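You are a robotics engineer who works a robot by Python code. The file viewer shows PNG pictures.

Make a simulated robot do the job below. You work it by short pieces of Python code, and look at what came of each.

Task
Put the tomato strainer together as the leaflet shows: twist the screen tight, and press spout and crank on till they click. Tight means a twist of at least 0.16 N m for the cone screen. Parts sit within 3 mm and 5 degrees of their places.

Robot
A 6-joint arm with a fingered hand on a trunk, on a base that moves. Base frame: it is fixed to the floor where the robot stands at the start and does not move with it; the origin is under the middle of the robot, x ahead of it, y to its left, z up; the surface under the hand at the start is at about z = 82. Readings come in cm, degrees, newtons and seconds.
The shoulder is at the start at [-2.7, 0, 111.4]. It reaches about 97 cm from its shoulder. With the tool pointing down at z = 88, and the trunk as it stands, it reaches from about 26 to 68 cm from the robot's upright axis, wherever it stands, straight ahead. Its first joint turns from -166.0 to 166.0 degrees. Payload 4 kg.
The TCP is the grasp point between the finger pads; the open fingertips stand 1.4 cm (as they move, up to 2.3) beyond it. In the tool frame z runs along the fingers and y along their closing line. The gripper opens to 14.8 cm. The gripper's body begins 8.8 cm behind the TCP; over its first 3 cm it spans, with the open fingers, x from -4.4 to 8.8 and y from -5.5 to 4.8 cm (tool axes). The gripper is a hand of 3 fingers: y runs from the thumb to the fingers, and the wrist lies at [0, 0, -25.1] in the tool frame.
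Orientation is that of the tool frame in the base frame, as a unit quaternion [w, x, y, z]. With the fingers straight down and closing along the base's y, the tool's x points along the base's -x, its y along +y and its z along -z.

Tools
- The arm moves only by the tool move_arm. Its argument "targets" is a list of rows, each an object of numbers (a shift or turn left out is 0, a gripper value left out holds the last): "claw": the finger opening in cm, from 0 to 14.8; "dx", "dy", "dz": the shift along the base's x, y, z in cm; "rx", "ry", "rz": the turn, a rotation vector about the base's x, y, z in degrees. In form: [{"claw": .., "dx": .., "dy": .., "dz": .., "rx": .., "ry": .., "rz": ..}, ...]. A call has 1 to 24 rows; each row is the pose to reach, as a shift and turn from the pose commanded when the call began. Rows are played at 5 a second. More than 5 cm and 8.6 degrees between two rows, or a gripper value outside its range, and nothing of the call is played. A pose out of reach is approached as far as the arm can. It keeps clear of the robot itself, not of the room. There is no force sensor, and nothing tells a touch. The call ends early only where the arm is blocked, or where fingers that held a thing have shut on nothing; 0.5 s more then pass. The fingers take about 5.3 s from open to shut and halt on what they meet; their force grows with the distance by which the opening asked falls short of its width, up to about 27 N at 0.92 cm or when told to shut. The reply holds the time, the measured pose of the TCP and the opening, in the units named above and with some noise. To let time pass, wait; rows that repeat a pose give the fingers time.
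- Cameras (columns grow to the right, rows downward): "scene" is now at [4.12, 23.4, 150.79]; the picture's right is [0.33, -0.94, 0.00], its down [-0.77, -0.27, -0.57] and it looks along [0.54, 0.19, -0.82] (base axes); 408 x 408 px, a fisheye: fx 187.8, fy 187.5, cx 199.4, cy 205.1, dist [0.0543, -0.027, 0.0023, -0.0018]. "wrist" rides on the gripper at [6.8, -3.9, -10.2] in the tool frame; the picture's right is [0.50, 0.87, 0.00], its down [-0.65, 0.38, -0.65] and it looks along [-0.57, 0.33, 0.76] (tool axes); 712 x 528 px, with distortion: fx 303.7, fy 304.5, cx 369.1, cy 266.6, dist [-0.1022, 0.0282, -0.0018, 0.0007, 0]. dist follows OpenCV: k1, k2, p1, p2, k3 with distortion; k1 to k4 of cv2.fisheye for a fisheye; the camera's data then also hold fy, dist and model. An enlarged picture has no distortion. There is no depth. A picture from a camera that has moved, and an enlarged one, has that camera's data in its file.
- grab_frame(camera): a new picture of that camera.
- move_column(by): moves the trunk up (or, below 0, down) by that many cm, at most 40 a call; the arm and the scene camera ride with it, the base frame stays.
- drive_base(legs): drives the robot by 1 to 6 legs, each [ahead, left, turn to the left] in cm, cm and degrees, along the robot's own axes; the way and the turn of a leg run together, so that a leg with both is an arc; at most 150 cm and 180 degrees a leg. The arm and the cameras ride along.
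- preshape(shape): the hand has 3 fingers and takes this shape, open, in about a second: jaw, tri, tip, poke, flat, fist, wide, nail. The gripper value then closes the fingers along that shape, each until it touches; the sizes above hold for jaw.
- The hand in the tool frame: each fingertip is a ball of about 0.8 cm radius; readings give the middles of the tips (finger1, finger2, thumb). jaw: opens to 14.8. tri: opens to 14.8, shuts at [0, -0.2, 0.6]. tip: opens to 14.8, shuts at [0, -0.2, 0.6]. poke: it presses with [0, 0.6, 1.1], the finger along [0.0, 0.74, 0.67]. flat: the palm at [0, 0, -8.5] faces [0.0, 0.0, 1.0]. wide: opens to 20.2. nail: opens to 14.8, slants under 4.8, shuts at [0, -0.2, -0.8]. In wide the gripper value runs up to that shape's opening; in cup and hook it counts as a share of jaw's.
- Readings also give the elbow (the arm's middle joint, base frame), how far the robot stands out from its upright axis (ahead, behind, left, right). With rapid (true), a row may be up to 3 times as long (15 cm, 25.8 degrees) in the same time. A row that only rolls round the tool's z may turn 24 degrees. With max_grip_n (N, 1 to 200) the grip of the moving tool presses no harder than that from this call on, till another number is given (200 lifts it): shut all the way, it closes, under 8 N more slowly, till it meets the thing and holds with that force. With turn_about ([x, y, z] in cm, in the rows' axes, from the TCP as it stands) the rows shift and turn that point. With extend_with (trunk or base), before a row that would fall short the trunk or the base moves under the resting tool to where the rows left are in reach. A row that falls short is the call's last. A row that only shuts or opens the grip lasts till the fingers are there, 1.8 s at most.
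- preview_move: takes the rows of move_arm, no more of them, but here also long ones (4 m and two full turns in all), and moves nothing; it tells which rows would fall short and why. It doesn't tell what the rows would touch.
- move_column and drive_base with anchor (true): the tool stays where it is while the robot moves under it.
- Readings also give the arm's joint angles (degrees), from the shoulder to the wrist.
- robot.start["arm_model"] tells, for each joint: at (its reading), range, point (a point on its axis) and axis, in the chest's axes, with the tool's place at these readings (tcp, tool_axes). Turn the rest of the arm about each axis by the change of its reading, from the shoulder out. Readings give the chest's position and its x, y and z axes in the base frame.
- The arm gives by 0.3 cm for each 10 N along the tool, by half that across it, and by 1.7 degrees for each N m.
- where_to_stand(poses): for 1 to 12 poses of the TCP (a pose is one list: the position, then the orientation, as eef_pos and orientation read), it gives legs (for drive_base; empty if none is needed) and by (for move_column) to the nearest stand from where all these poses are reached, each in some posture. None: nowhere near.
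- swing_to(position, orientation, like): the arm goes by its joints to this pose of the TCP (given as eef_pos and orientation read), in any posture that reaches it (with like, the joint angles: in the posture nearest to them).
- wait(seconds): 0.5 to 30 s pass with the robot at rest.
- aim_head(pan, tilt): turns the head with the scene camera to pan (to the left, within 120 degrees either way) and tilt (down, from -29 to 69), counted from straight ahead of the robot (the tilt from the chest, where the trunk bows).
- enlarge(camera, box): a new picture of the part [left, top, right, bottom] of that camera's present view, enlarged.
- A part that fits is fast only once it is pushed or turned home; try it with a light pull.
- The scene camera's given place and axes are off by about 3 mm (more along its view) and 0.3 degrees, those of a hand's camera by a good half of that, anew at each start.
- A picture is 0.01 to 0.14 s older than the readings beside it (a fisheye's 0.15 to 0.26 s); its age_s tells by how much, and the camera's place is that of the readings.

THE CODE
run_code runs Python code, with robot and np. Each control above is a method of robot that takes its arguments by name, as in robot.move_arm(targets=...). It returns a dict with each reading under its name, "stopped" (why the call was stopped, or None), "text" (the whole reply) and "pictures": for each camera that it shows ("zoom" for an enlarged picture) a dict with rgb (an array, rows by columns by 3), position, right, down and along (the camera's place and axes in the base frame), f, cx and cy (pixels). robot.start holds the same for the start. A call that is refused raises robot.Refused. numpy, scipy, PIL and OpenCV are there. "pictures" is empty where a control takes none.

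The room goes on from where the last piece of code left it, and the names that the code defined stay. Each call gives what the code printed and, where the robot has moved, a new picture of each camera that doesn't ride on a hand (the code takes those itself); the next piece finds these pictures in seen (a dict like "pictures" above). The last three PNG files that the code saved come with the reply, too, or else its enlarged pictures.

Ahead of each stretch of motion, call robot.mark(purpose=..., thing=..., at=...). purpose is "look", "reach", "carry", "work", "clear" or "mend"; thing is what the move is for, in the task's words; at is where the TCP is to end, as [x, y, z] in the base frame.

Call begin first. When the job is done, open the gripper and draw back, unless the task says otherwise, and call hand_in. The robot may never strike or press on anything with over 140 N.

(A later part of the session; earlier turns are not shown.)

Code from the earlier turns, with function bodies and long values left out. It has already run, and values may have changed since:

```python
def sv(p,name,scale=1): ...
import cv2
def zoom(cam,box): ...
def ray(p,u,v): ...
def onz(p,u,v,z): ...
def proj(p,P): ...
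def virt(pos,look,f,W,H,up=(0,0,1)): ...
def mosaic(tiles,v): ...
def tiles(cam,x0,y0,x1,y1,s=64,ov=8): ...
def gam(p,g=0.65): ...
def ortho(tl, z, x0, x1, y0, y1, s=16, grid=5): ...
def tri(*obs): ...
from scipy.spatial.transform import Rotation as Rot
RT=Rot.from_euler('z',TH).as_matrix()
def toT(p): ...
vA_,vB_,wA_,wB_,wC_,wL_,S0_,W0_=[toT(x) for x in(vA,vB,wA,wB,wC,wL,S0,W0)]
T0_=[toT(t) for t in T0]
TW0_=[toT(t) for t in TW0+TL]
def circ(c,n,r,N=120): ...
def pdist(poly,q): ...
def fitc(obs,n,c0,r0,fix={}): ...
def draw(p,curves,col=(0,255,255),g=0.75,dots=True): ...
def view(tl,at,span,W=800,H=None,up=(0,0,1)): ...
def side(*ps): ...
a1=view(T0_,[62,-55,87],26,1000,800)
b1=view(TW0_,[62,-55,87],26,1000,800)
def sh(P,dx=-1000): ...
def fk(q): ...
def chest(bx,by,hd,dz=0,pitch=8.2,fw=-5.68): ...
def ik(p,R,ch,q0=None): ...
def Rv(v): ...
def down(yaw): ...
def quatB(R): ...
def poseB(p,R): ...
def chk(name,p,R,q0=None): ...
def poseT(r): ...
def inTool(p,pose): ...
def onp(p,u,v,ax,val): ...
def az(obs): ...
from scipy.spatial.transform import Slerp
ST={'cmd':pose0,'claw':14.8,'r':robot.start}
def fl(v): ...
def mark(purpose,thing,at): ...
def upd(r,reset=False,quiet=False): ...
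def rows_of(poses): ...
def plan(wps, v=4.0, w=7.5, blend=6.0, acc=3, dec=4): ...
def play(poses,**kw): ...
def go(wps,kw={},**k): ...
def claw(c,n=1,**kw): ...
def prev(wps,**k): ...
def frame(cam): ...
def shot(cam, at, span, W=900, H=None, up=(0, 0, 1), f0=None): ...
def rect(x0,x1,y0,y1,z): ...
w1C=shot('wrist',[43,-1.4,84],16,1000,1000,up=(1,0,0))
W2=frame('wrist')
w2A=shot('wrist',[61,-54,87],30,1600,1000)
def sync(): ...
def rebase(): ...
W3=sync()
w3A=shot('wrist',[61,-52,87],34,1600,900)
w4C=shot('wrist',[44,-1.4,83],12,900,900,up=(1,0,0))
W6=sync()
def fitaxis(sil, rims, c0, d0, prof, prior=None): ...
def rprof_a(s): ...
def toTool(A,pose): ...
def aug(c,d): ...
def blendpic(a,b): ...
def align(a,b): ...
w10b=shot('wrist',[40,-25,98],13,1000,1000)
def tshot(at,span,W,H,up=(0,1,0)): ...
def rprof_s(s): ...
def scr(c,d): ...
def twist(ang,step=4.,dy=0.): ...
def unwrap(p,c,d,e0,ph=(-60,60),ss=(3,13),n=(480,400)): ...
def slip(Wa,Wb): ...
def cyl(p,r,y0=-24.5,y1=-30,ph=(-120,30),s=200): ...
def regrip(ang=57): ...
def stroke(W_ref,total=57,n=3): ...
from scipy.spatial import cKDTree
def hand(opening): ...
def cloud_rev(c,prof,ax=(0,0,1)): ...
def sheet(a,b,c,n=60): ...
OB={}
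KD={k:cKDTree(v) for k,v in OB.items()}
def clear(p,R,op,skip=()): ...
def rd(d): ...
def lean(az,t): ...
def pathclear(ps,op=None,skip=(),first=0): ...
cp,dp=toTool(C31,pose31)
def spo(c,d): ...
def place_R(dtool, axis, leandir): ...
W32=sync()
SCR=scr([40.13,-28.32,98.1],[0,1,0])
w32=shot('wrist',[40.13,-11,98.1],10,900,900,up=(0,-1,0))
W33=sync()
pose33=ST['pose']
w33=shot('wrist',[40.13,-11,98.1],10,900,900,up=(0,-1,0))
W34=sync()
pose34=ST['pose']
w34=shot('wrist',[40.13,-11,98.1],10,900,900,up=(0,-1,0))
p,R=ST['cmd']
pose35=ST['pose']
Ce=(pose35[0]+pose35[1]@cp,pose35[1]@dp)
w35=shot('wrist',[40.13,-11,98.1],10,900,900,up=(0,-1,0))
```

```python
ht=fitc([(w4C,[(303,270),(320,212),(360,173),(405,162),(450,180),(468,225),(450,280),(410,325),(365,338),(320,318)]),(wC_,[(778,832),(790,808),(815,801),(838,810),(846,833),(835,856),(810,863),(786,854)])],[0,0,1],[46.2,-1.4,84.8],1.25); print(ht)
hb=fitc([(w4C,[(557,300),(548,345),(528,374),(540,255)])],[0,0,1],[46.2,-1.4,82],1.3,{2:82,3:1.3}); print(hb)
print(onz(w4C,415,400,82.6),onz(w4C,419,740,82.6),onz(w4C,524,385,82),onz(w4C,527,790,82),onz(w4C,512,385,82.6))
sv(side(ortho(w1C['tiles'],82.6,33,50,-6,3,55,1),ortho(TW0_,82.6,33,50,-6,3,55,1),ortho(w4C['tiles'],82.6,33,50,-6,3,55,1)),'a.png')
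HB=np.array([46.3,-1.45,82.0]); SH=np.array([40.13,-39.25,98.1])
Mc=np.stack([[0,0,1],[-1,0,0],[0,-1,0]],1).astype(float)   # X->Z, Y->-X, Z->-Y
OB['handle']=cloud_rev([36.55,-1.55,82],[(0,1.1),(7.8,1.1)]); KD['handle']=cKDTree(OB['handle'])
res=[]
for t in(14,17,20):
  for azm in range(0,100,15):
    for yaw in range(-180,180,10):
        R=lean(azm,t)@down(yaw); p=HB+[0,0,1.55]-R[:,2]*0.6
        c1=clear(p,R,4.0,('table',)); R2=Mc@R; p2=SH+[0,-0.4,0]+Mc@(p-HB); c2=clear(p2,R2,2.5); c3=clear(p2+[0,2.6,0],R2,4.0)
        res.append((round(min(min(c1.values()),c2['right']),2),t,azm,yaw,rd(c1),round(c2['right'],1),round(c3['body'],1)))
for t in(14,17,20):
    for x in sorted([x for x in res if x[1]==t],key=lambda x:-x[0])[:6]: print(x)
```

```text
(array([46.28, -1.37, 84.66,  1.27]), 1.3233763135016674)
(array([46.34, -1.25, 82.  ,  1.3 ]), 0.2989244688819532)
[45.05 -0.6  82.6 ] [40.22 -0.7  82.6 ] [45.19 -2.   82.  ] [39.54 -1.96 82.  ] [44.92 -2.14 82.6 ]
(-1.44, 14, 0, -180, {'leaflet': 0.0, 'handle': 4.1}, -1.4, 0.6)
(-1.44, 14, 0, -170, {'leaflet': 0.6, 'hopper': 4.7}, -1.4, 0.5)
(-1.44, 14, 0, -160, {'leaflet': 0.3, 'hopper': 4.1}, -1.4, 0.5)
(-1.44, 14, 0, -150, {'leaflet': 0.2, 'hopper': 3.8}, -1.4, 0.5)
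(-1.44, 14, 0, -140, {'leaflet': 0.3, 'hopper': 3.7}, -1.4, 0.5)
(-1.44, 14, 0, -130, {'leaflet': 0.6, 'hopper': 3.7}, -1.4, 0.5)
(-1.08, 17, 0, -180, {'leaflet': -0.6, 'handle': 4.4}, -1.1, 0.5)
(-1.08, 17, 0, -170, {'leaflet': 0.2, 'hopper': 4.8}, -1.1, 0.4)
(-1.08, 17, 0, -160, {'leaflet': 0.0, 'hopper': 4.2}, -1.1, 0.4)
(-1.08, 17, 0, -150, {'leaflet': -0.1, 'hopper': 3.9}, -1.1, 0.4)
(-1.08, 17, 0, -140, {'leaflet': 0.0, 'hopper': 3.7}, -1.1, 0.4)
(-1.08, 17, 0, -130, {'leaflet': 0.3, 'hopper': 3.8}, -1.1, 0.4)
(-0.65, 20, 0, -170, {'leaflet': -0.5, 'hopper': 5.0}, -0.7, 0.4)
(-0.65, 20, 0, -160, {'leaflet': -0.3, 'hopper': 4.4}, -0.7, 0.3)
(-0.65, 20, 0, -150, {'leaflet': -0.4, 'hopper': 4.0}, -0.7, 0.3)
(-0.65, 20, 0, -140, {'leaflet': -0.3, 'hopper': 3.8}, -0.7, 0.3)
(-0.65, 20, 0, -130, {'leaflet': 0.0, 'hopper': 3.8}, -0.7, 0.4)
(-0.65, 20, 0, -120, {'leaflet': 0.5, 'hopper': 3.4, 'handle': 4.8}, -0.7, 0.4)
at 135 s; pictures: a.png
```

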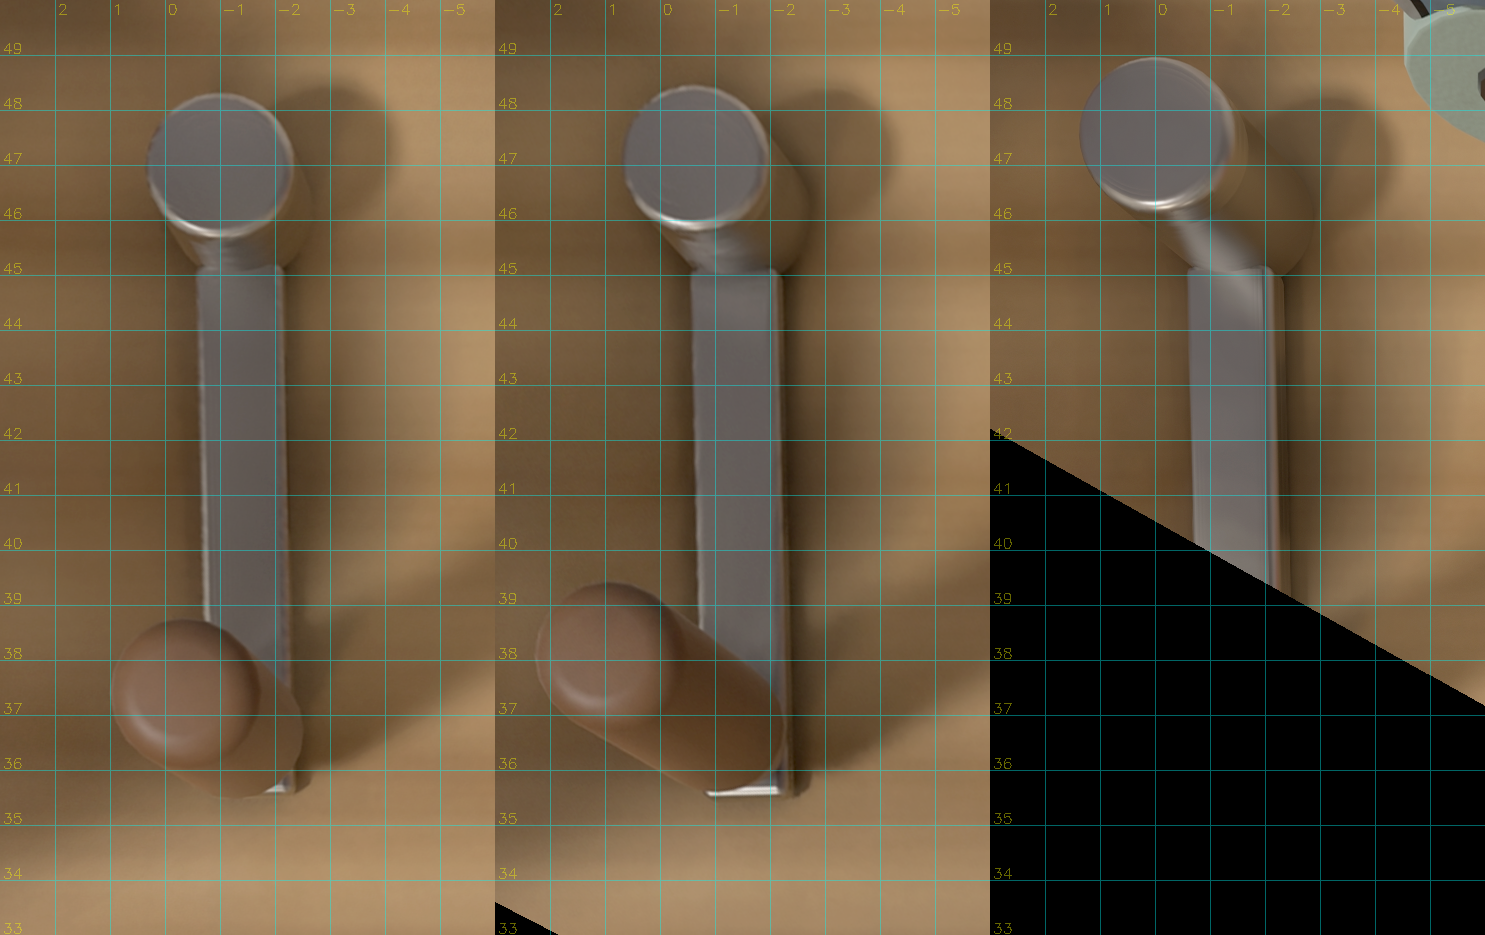

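```python
r=ST['r']; print(r['stands out'],r['elbow'],r['robot x, y, heading'])
bT=RT.T@np.r_[r['robot x, y, heading'][:2],0]; P,Rr=ST['pose']; wr=P-Rr[:,2]*25.1; print('wrist',wr,'extent beyond wrist centre',bT[1]+r['stands out'][2]-wr[1])
im=np.hstack([cv2.normalize(cv2.cvtColor(cv2.resize(W['rgb'][y:y+150,x:x+100],None,fx=5,fy=5),cv2.COLOR_RGB2GRAY),None,0,255,cv2.NORM_MINMAX) for W,x,y in[(W6,270,290),(W2,370,300),(W3,370,300)]]); sv({'rgb':im},'a.png')
print(az([(W6,641/2,635/2),(W6,677/2,870/2),(w2A,1515,220),(w3A,1482,340),(b1,577,70),(a1,441,90)]))
for P_,u,v in[(W6,641/2,635/2),(W6,677/2,870/2),(w2A,1515,220),(w3A,1482,340),(b1,577,70),(a1,441,90),(w10b,190,100),(w32,100,190)]: print(onp(P_,u,v,0,74.0))
fb=view(T0_,[22,-69.5,5],50,900,700); sv(gam(fb),'b.png')
```

```text
[45.1, 28.5, 40.9, 26.0] [14.72, 19.49, 130.44] [19.06, -10.31, 57.4]
wrist [ 39.33  14.54 103.71] extent beyond wrist centre 4.750003479648466
[ 74.1  -70.68]
[ 74.   -70.2   82.19]
[ 74.   -70.21  95.84]
[ 74.   -70.66  86.79]
[ 74.   -70.52  84.75]
[ 74.   -70.86  83.45]
[ 74.   -70.82  82.75]
[  74.   -116.46   88.38]
[ 74.   -71.35  95.8 ]
at 135 s; pictures: a.png, b.png
```

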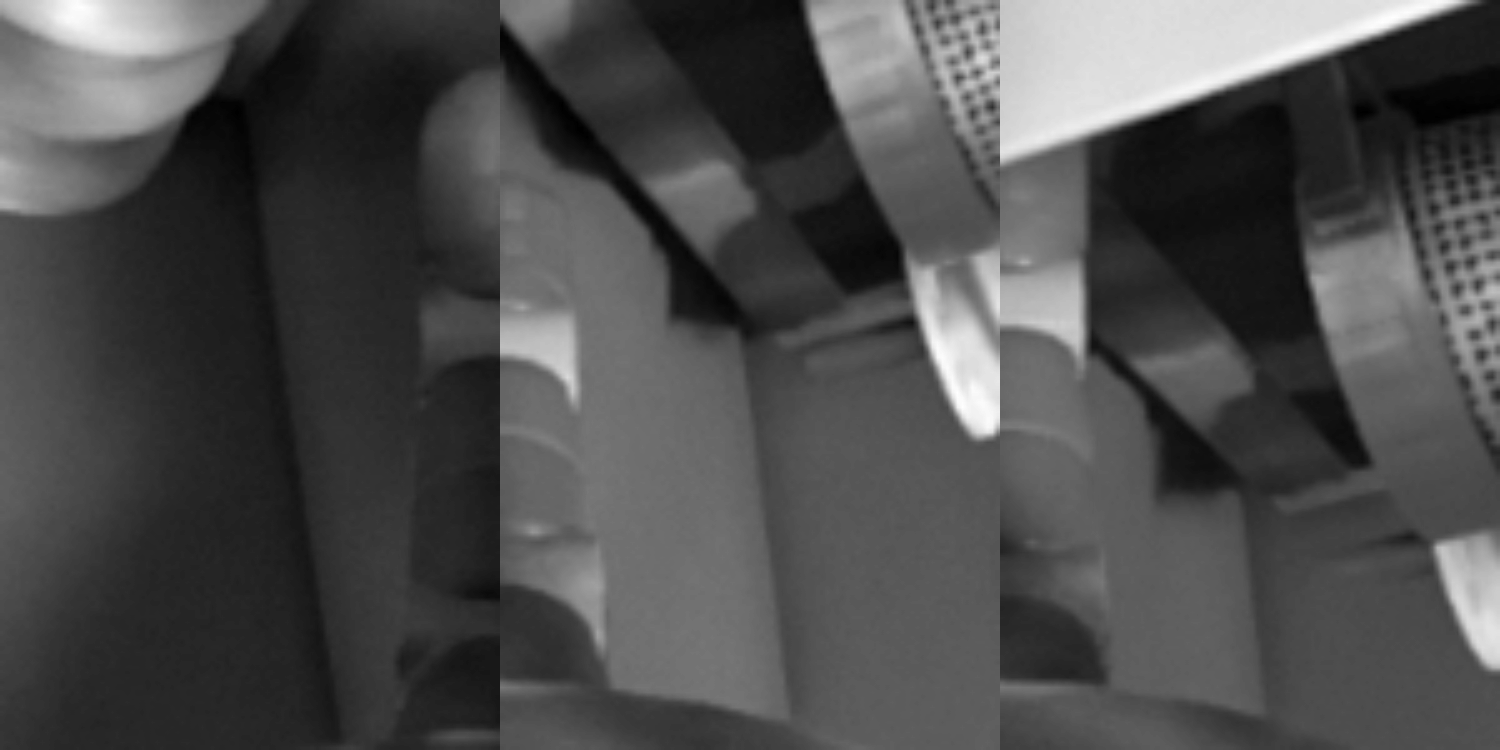

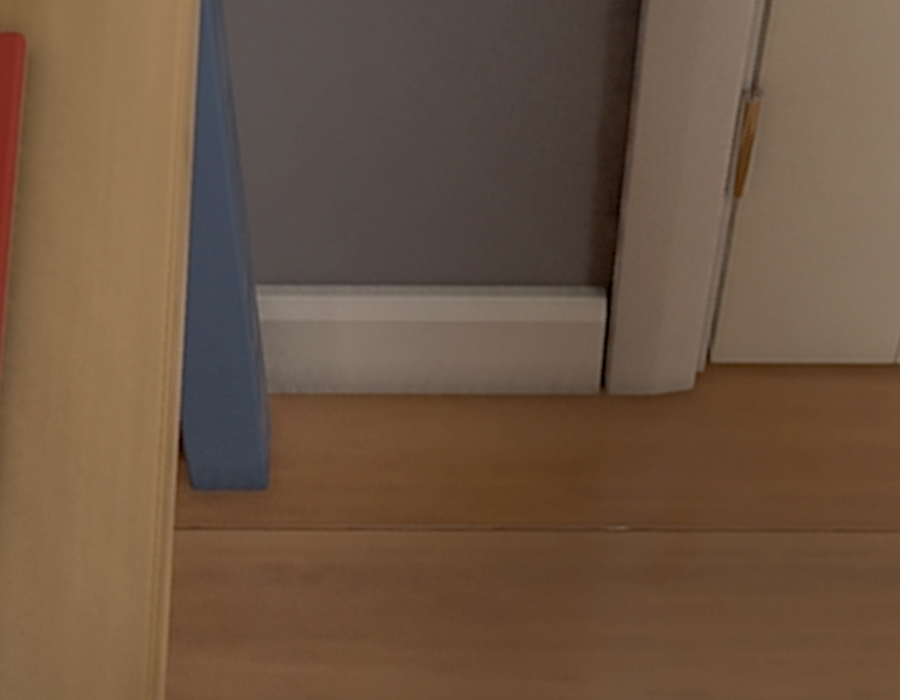

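```python
HB=np.array([46.3,-1.33,82.0]); Mc2=Mc@Rv([0,0,-1.3])
OB['body']=np.vstack([OB['body'],cloud_rev([40.13,-13.3,98.1],[(0,2.12),(1.5,2.12),(5,2.72)],(0,1,0))]); KD['body']=cKDTree(OB['body'])
res=[]
for azm in range(20,100,10):
    for yaw in range(-180,180,10):
        R=lean(azm,20)@down(yaw); p=HB+[0,0,1.45]-R[:,2]*0.6
        c1={}
        for h in(0,3,6,10,14):
            for k,v in clear(p+[0,0,h]+np.r_[-R[:2,2]*h*0.4,0],R,4.2,('table',)).items(): c1[k]=min(v,c1.get(k,99))
        low=min((p+R@[1.9*np.cos(a),1.9*np.sin(a),0.6])[2]-82 for a in np.radians([30,150,270]))
        res.append((round(min(c1.values()),2),azm,yaw,rd(c1),round(low,2),'cam at',(210+yaw)%360))
for x in sorted(res,key=lambda x:-x[0])[:22]: print(x)
```

```text
(2.53, 50, 40, {'leaflet': 2.8, 'hopper': 3.4, 'body': 2.5, 'handle': 2.6}, np.float64(0.84), 'cam at', 250)
(2.49, 40, 40, {'leaflet': 2.5, 'hopper': 4.0, 'body': 2.7, 'handle': 2.8}, np.float64(0.89), 'cam at', 250)
(2.33, 60, 50, {'leaflet': 2.3, 'hopper': 2.7, 'body': 3.2, 'handle': 2.5}, np.float64(0.84), 'cam at', 260)
(2.29, 60, 40, {'leaflet': 3.2, 'hopper': 2.7, 'body': 2.4, 'handle': 2.3}, np.float64(0.81), 'cam at', 250)
(2.22, 30, 40, {'leaflet': 2.2, 'hopper': 4.7, 'body': 2.9, 'handle': 3.0}, np.float64(0.95), 'cam at', 250)
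(2.18, 60, 30, {'leaflet': 3.0, 'hopper': 2.3, 'body': 2.2, 'handle': 2.5}, np.float64(0.8), 'cam at', 240)
(2.08, 50, 30, {'leaflet': 2.8, 'hopper': 2.9, 'body': 2.1, 'handle': 2.7}, np.float64(0.81), 'cam at', 240)
(2.04, 70, 50, {'leaflet': 2.7, 'hopper': 2.0, 'body': 2.8, 'handle': 2.2}, np.float64(0.81), 'cam at', 260)
(2.01, 20, 40, {'leaflet': 2.0, 'body': 3.0, 'handle': 3.2}, np.float64(1.03), 'cam at', 250)
(2.0, 40, 30, {'leaflet': 2.7, 'hopper': 3.4, 'body': 2.0, 'handle': 2.9}, np.float64(0.84), 'cam at', 240)
(1.99, 50, 50, {'leaflet': 2.0, 'hopper': 3.2, 'body': 3.5, 'handle': 2.8}, np.float64(0.89), 'cam at', 260)
(1.99, 70, 40, {'leaflet': 3.5, 'hopper': 2.2, 'body': 2.2, 'handle': 2.0}, np.float64(0.8), 'cam at', 250)
(1.93, 30, 30, {'leaflet': 2.6, 'hopper': 3.8, 'body': 1.9, 'handle': 3.0}, np.float64(0.89), 'cam at', 240)
(1.92, 50, 20, {'leaflet': 1.9, 'hopper': 2.0, 'body': 2.4, 'handle': 3.2}, np.float64(0.8), 'cam at', 230)
(1.91, 20, 30, {'leaflet': 2.5, 'hopper': 4.3, 'body': 1.9, 'handle': 3.1}, np.float64(0.95), 'cam at', 240)
(1.78, 40, 20, {'leaflet': 1.8, 'hopper': 2.4, 'body': 2.0, 'handle': 3.3}, np.float64(0.81), 'cam at', 230)
(1.77, 70, 30, {'leaflet': 3.2, 'hopper': 1.8, 'body': 2.3, 'handle': 2.2}, np.float64(0.81), 'cam at', 240)
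(1.68, 30, 20, {'leaflet': 1.7, 'hopper': 2.8, 'body': 1.7, 'handle': 3.4}, np.float64(0.84), 'cam at', 230)
(1.68, 40, 50, {'leaflet': 1.7, 'hopper': 3.5, 'body': 3.8, 'handle': 3.1}, np.float64(0.95), 'cam at', 260)
(1.64, 60, 60, {'leaflet': 1.6, 'hopper': 1.7, 'body': 4.4, 'handle': 3.1}, np.float64(0.89), 'cam at', 270)
(1.63, 60, 20, {'leaflet': 2.1, 'hopper': 1.6, 'body': 2.7, 'handle': 3.0}, np.float64(0.81), 'cam at', 230)
(1.49, 80, 40, {'leaflet': 3.9, 'hopper': 1.5, 'body': 2.0, 'handle': 1.7}, np.float64(0.81), 'cam at', 250)
at 135 s; pictures: none, as the robot has not moved
```

```python
Rc=lean(40,20)@down(40); Pc=HB+[0,0,1.68]-Rc[:,2]*0.6
p,R=ST['cmd']; sl=Slerp([0,1],Rot.from_matrix([R,Rc])); print(np.degrees(Rot.from_matrix(Rc@R.T).magnitude()))
ST['claw']=6.8
wps=[(p+[0,4.2,0.5],R,6.8),([42,-1,104],sl(0.3).as_matrix(),5.5),([47.5,1.5,102],sl(0.9).as_matrix(),3.7),(Pc+[1.5,1.3,8],Rc,3.7),(Pc+[0.3,0.3,3.5],Rc,3.7)]
ps=plan(wps,v=2.5,w=8,acc=3,dec=4,blend=2.5); print(len(ps)); pathclear(ps,skip=('table',))
q=ST['r']['joint angles']
for a,b,c in ps[::3]+[(Pc,Rc,0)]: q=chk('',a,b,q)
R2=Mc2@Rc; p2=SH+[0,-0.3,0]+Mc2@(Pc-HB); print(np.degrees(Rot.from_matrix(R2@Rc.T).as_rotvec()))
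sl2=Slerp([0,1],Rot.from_matrix([Rc,R2]))
for t,P in[(0,[47,0,112]),(0.2,[46,-15,116]),(0.45,[44,-32,118]),(0.7,[42,-42,114]),(0.9,p2+[0,0,6]),(1,p2)]: q=chk('carry',P,sl2(t).as_matrix(),q)
print(rd(clear(p2,R2,2.5)),rd(clear(p2+[0,2.6,0],R2,4)))
```

```text
81.03963085426653
19
{'leaflet': (4.0, 18), 'hopper': (1.9, 1), 'body': (0.6, 0), 'tub': (4.9, 0), 'handle': (4.6, 18)}
               [-42.  48.   0.  92. -52. 103. -22.] 0.0 elbow [ 24.4   -1.31 130.14] wrist [ 39.52  15.55 103.75]
               [-45.  45.   0.  85. -48. 103. -33.] 0.0 elbow [ 22.58  -0.84 131.92] wrist [ 39.9   19.71 109.87]
               [-43.  37.   0.  80. -39.  95. -54.] 0.0 elbow [ 21.36  -3.87 135.75] wrist [ 42.84  18.38 119.88]
               [-36.  35.   0.  75. -25.  87. -77.] 0.0 elbow [ 22.65  -6.83 136.49] wrist [ 48.22  13.25 124.17]
               [-30.  39.   0.  72. -12.  82. -94.] 0.0 elbow [ 25.4   -8.54 134.63] wrist [ 53.18   8.16 122.05]
               [-26.  43.   0.  75.  -8.  74. -99.] 0.0 elbow [ 27.61  -8.93 132.08] wrist [ 54.2    5.39 114.85]
               [-26.  45.   0.  79.  -9.  69. -99.] 0.0 elbow [ 28.2   -8.87 131.2 ] wrist [ 53.32   4.61 111.3 ]
               [-26.  48.   0.  80.  -9.  65. -99.] 0.0 elbow [ 29.11  -8.51 129.54] wrist [ 53.02   4.31 107.8 ]
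[ 69.89 -68.32  68.32]
carry          [ -28.   31.    0.   62.   -8.   99. -101.] 0.0 elbow [ 23.01 -10.87 138.14] wrist [ 53.56   5.51 135.56]
carry          [  -9.    7.    0.   91.   -2.   75. -134.] 0.0 elbow [ 12.1  -20.29 146.53] wrist [ 45.98 -14.71 141.07]
carry          [  28.    1.    0.  100.   29.   71. -198.] 0.0 elbow [  8.02 -23.66 147.76] wrist [ 37.86 -40.13 140.91]
carry          [  50.   18.    0.   95.   49.   88. -244.] 0.0 elbow [ 13.65 -33.24 143.92] wrist [ 33.57 -58.55 130.83]
carry          [  52.   36.    0.   95.   54.   97. -273.] 0.0 elbow [ 18.34 -41.29 136.82] wrist [ 32.94 -63.57 114.48]
carry          [  50.   49.    0.   89.   54.  102. -284.] 0.0 elbow [ 21.41 -45.24 130.04] wrist [ 34.64 -65.35 104.96]
{'body': 3.3, 'right': -0.7} {'body': 0.4, 'right': 1.9}
at 135 s; pictures: none, as the robot has not moved
```

```python
p,R=ST['cmd']
mark('clear','spout',p+[0,4.2,0.5]); claw(6.8)
mark('reach','crank',Pc); play(ps)
W36=sync(); pose36=ST['pose']; w36=shot('wrist',HB+[-2,0,1],16,1100,1100,up=(1,0,0))
sv(draw(w36,[circ(HB,[0,0,1],1.3),circ(HB+[0,0,2.68],[0,0,1],1.28)]),'a.png')
s36=shot('scene',[42,-8,92],34,1300,1100); sv(gam(s36),'b.png')
```

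```text
t 136.1 stopped None | p [40.37 -9.77 98.19] err [ 0.01 -0.06  0.09] rot err [ 0.36 -0.01  0.33] | w 6.89 tips [[3.55, 2.07, 0.45], [-3.6, 2.08, 0.48], [-0.05, -4.22, 0.63]] | q [-41.3, 47.3, 0.0, 93.3, -52.4, 102.0, -21.7] base [19.05, -10.31, 57.4] chest [15.99, -15.18, 111.76]
t 140.3 stopped None | p [46.73 -0.75 87.65] err [-0.02  0.15 -0.09] rot err [ 0.05 -0.37 -0.35] | w 3.62 tips [[2.32, 1.33, 0.66], [-2.29, 1.29, 0.57], [0.07, -2.69, 0.56]] | q [-25.8, 44.8, 0.0, 79.1, -8.7, 68.3, -98.6] base [19.05, -10.31, 57.4] chest [15.99, -15.18, 111.76]
at 140 s; pictures: scene, a.png, b.png
```

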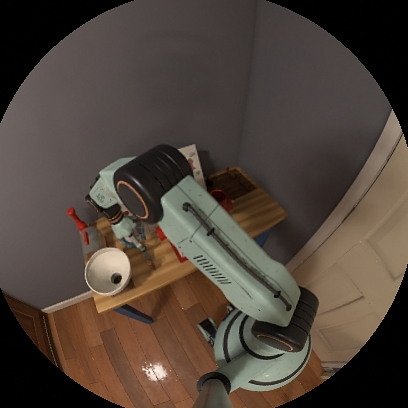

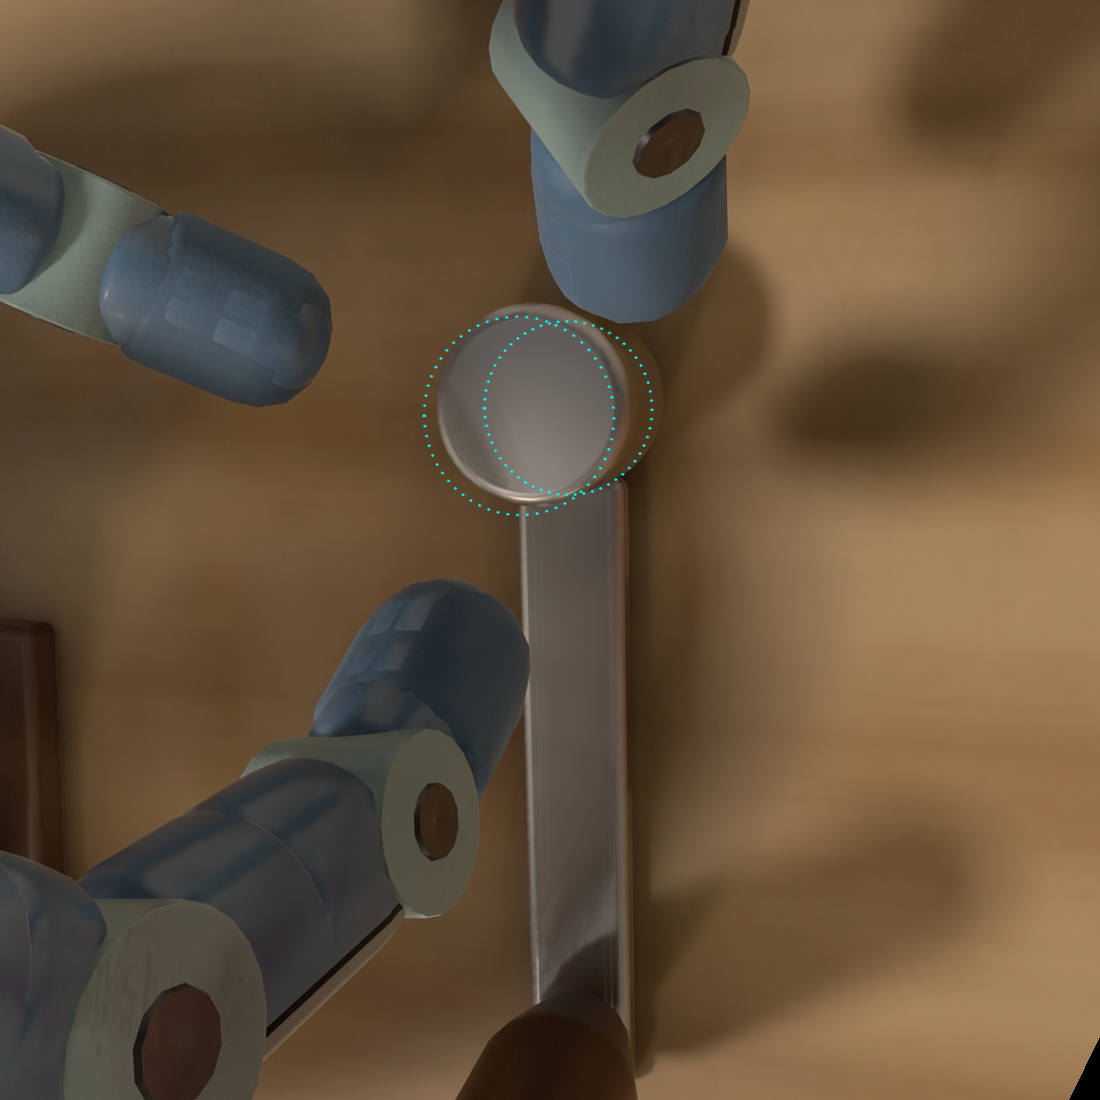

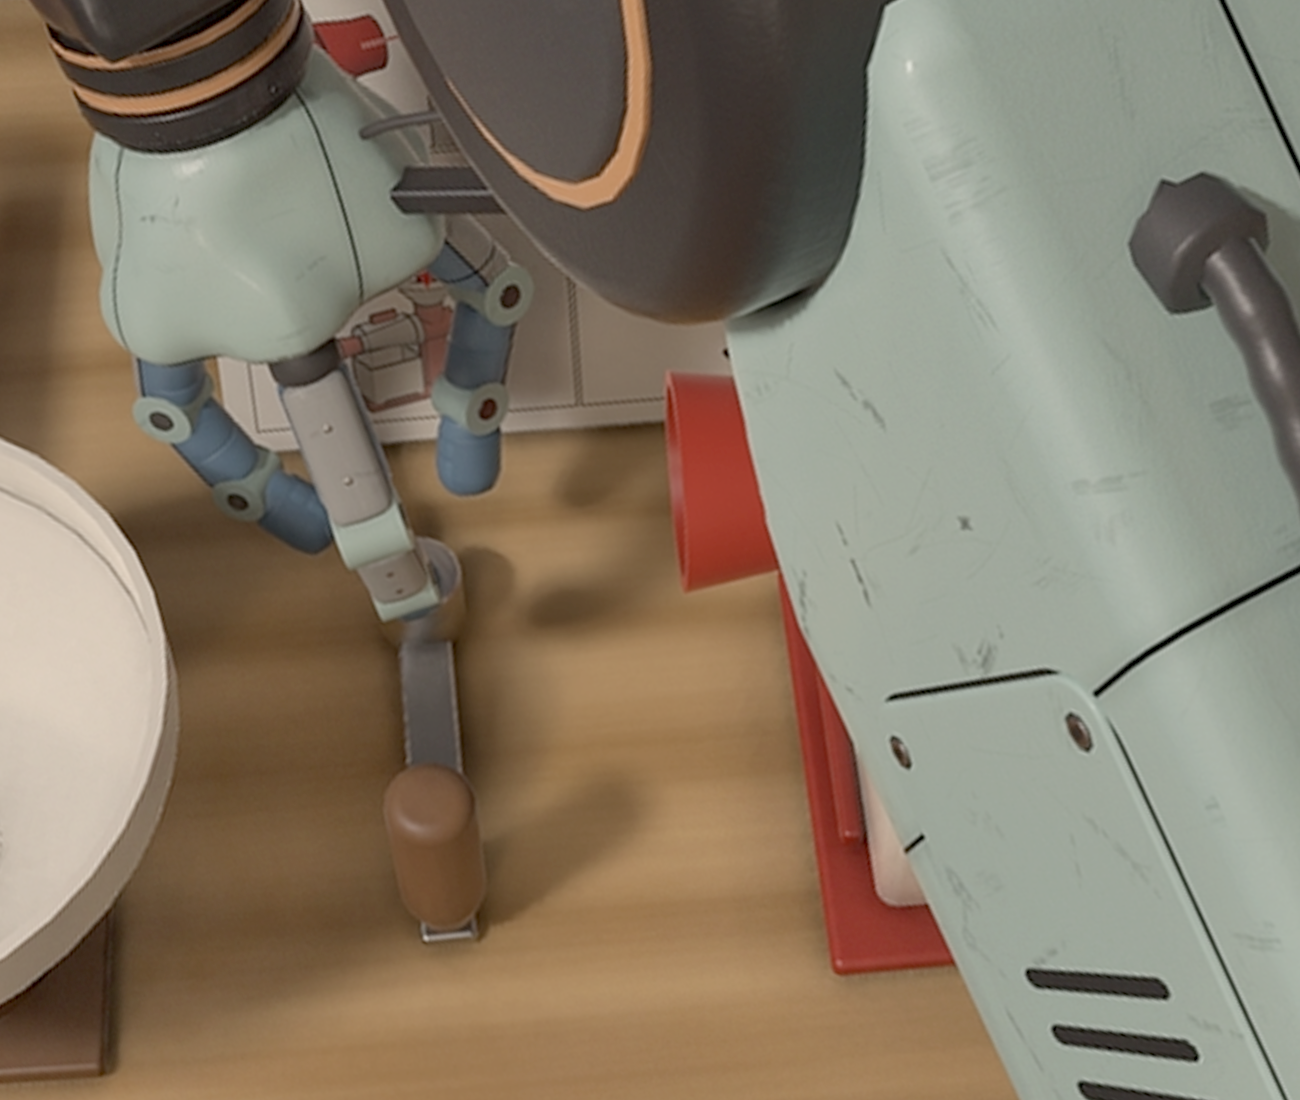

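```python
print(pose36[0]-ST['cmd'][0])
HB2=HB+[0.14,-0.19,0]; e=pose36[0]-ST['cmd'][0]
Pc=HB2+[0,0,1.72]-Rc[:,2]*0.6-np.r_[e[:2]*0.7,0]
mark('reach','crank',Pc)
go([(Pc+[0,0,1.8],Rc),(Pc,Rc)],v=0.9,blend=0.7,acc=2,dec=3)
W37=sync(); pose37=ST['pose']; w37=shot('wrist',HB+[-3,0,1],18,1100,1100,up=(1,0,0))
claw(0,2,max_grip_n=16)
W38=sync(); pose38=ST['pose']; w38=shot('wrist',HB+[-3,0,1],18,1100,1100,up=(1,0,0))
sv(side(gam(w37),gam(w38)),'a.png',0.85); sv(blendpic(W37,W38),'b.png',2)
```

```text
[-0.07 -0.01  0.18]
6 rows
t 141.9 stopped None | p [46.64 -1.32 84.27] err [-0.01  0.06 -0.01] rot err [ 0.05 -0.37 -0.35] | w 3.62 tips [[2.32, 1.33, 0.66], [-2.29, 1.29, 0.57], [0.07, -2.69, 0.56]] | q [-25.2, 47.7, 0.0, 79.9, -9.1, 64.5, -98.5] base [19.05, -10.31, 57.4] chest [15.99, -15.18, 111.77]
t 143.3 stopped None | p [46.58 -1.35 84.29] err [-0.06  0.04  0.01] rot err [ 0.2  -0.28 -0.3 ] | w 2.06 tips [[1.55, 0.99, 0.62], [-1.57, 0.99, 0.63], [-0.03, -1.7, 0.54]] | q [-25.2, 47.7, 0.0, 80.0, -9.2, 64.4, -98.4] base [19.05, -10.31, 57.4] chest [15.99, -15.18, 111.76]
at 143 s; pictures: scene, a.png, b.png
```

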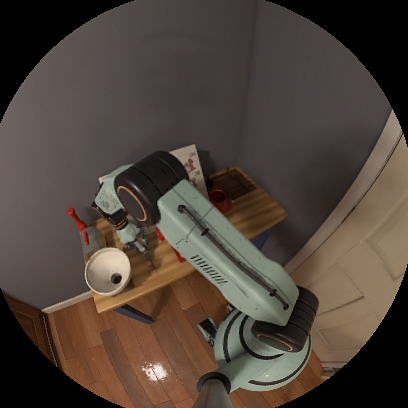

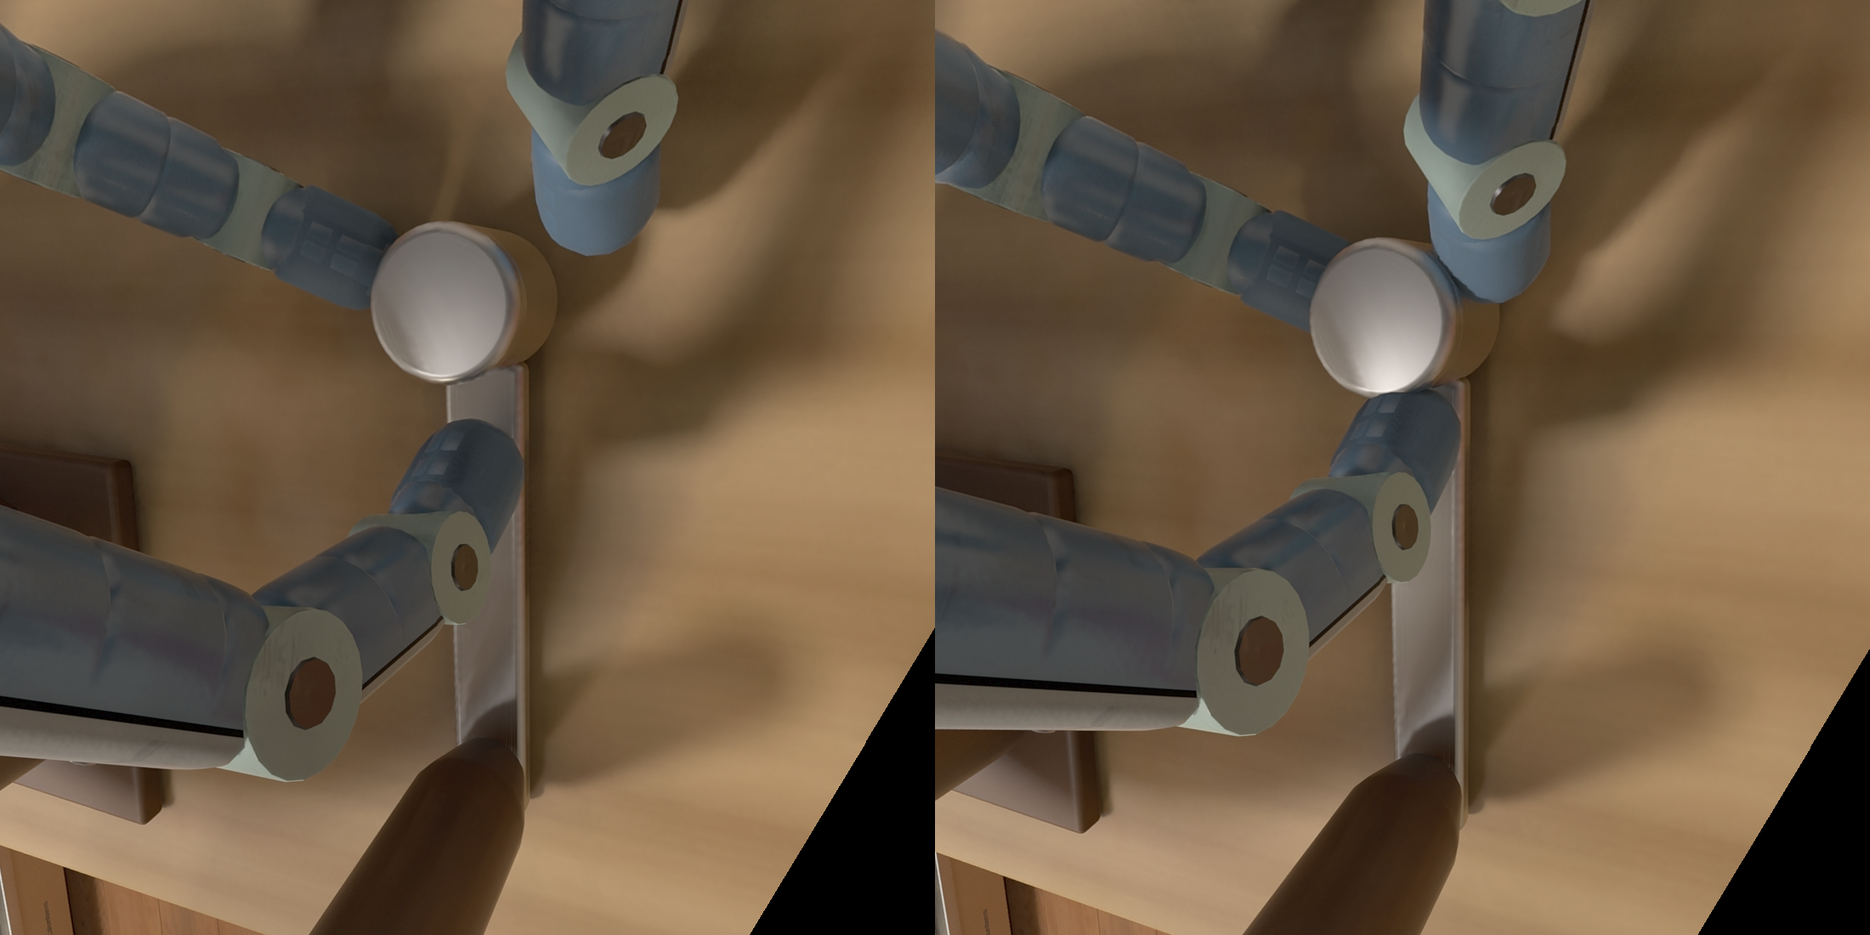

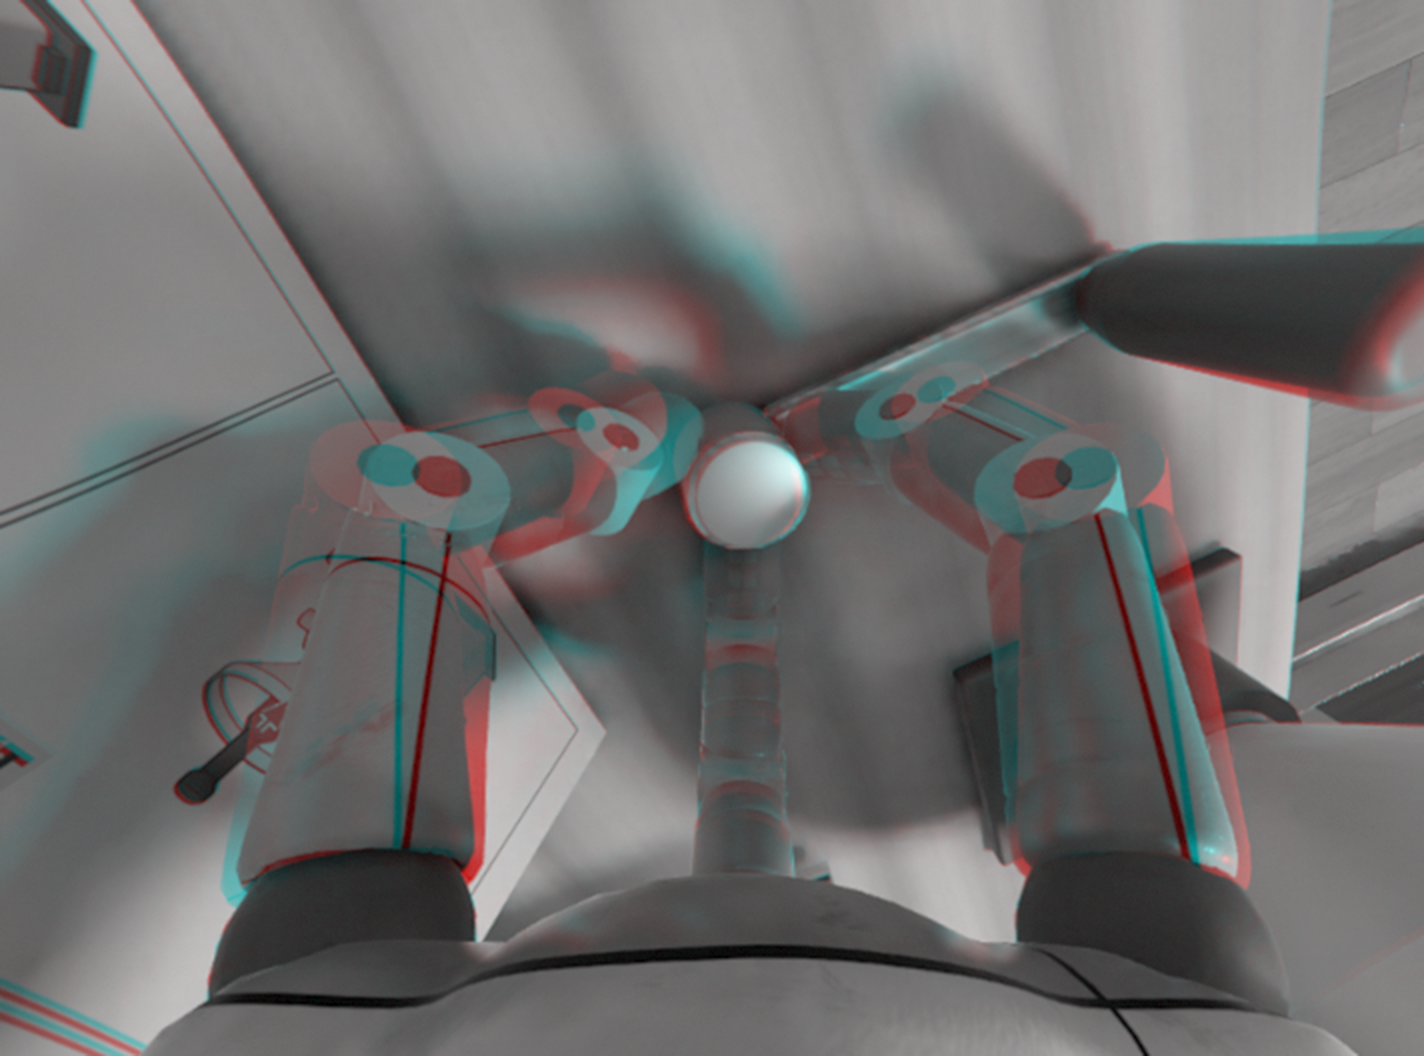

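```python
p,R=ST['cmd']
mark('carry','crank',p+[0.5,0.5,4])
go([(p+[0.5,0.5,4],R)],v=1.1,acc=3,dec=2)
W39=sync(); pose39=ST['pose']; sv(blendpic(W38,W39),'b.png',2)
w39=shot('wrist',HB+[-4.5,0.5,7],22,1300,1300,up=(1,0,0)); sv(gam(w39,0.6),'a.png')
s39=shot('scene',HB+[-4.5,0.5,7],16,900,900); sv(gam(s39),'c.png')
```

```text
6 rows
t 145.0 stopped None | p [47.   -0.9  88.33] err [-0.15 -0.02  0.05] rot err [ 0.4  -0.13  0.15] | w 2.06 tips [[1.56, 1.04, 0.49], [-1.57, 0.99, 0.63], [-0.03, -1.7, 0.54]] | q [-25.7, 44.6, 0.0, 78.5, -8.6, 69.1, -99.5] base [19.05, -10.31, 57.4] chest [15.99, -15.16, 111.77]
at 145 s; pictures: scene, b.png, a.png, c.png
```

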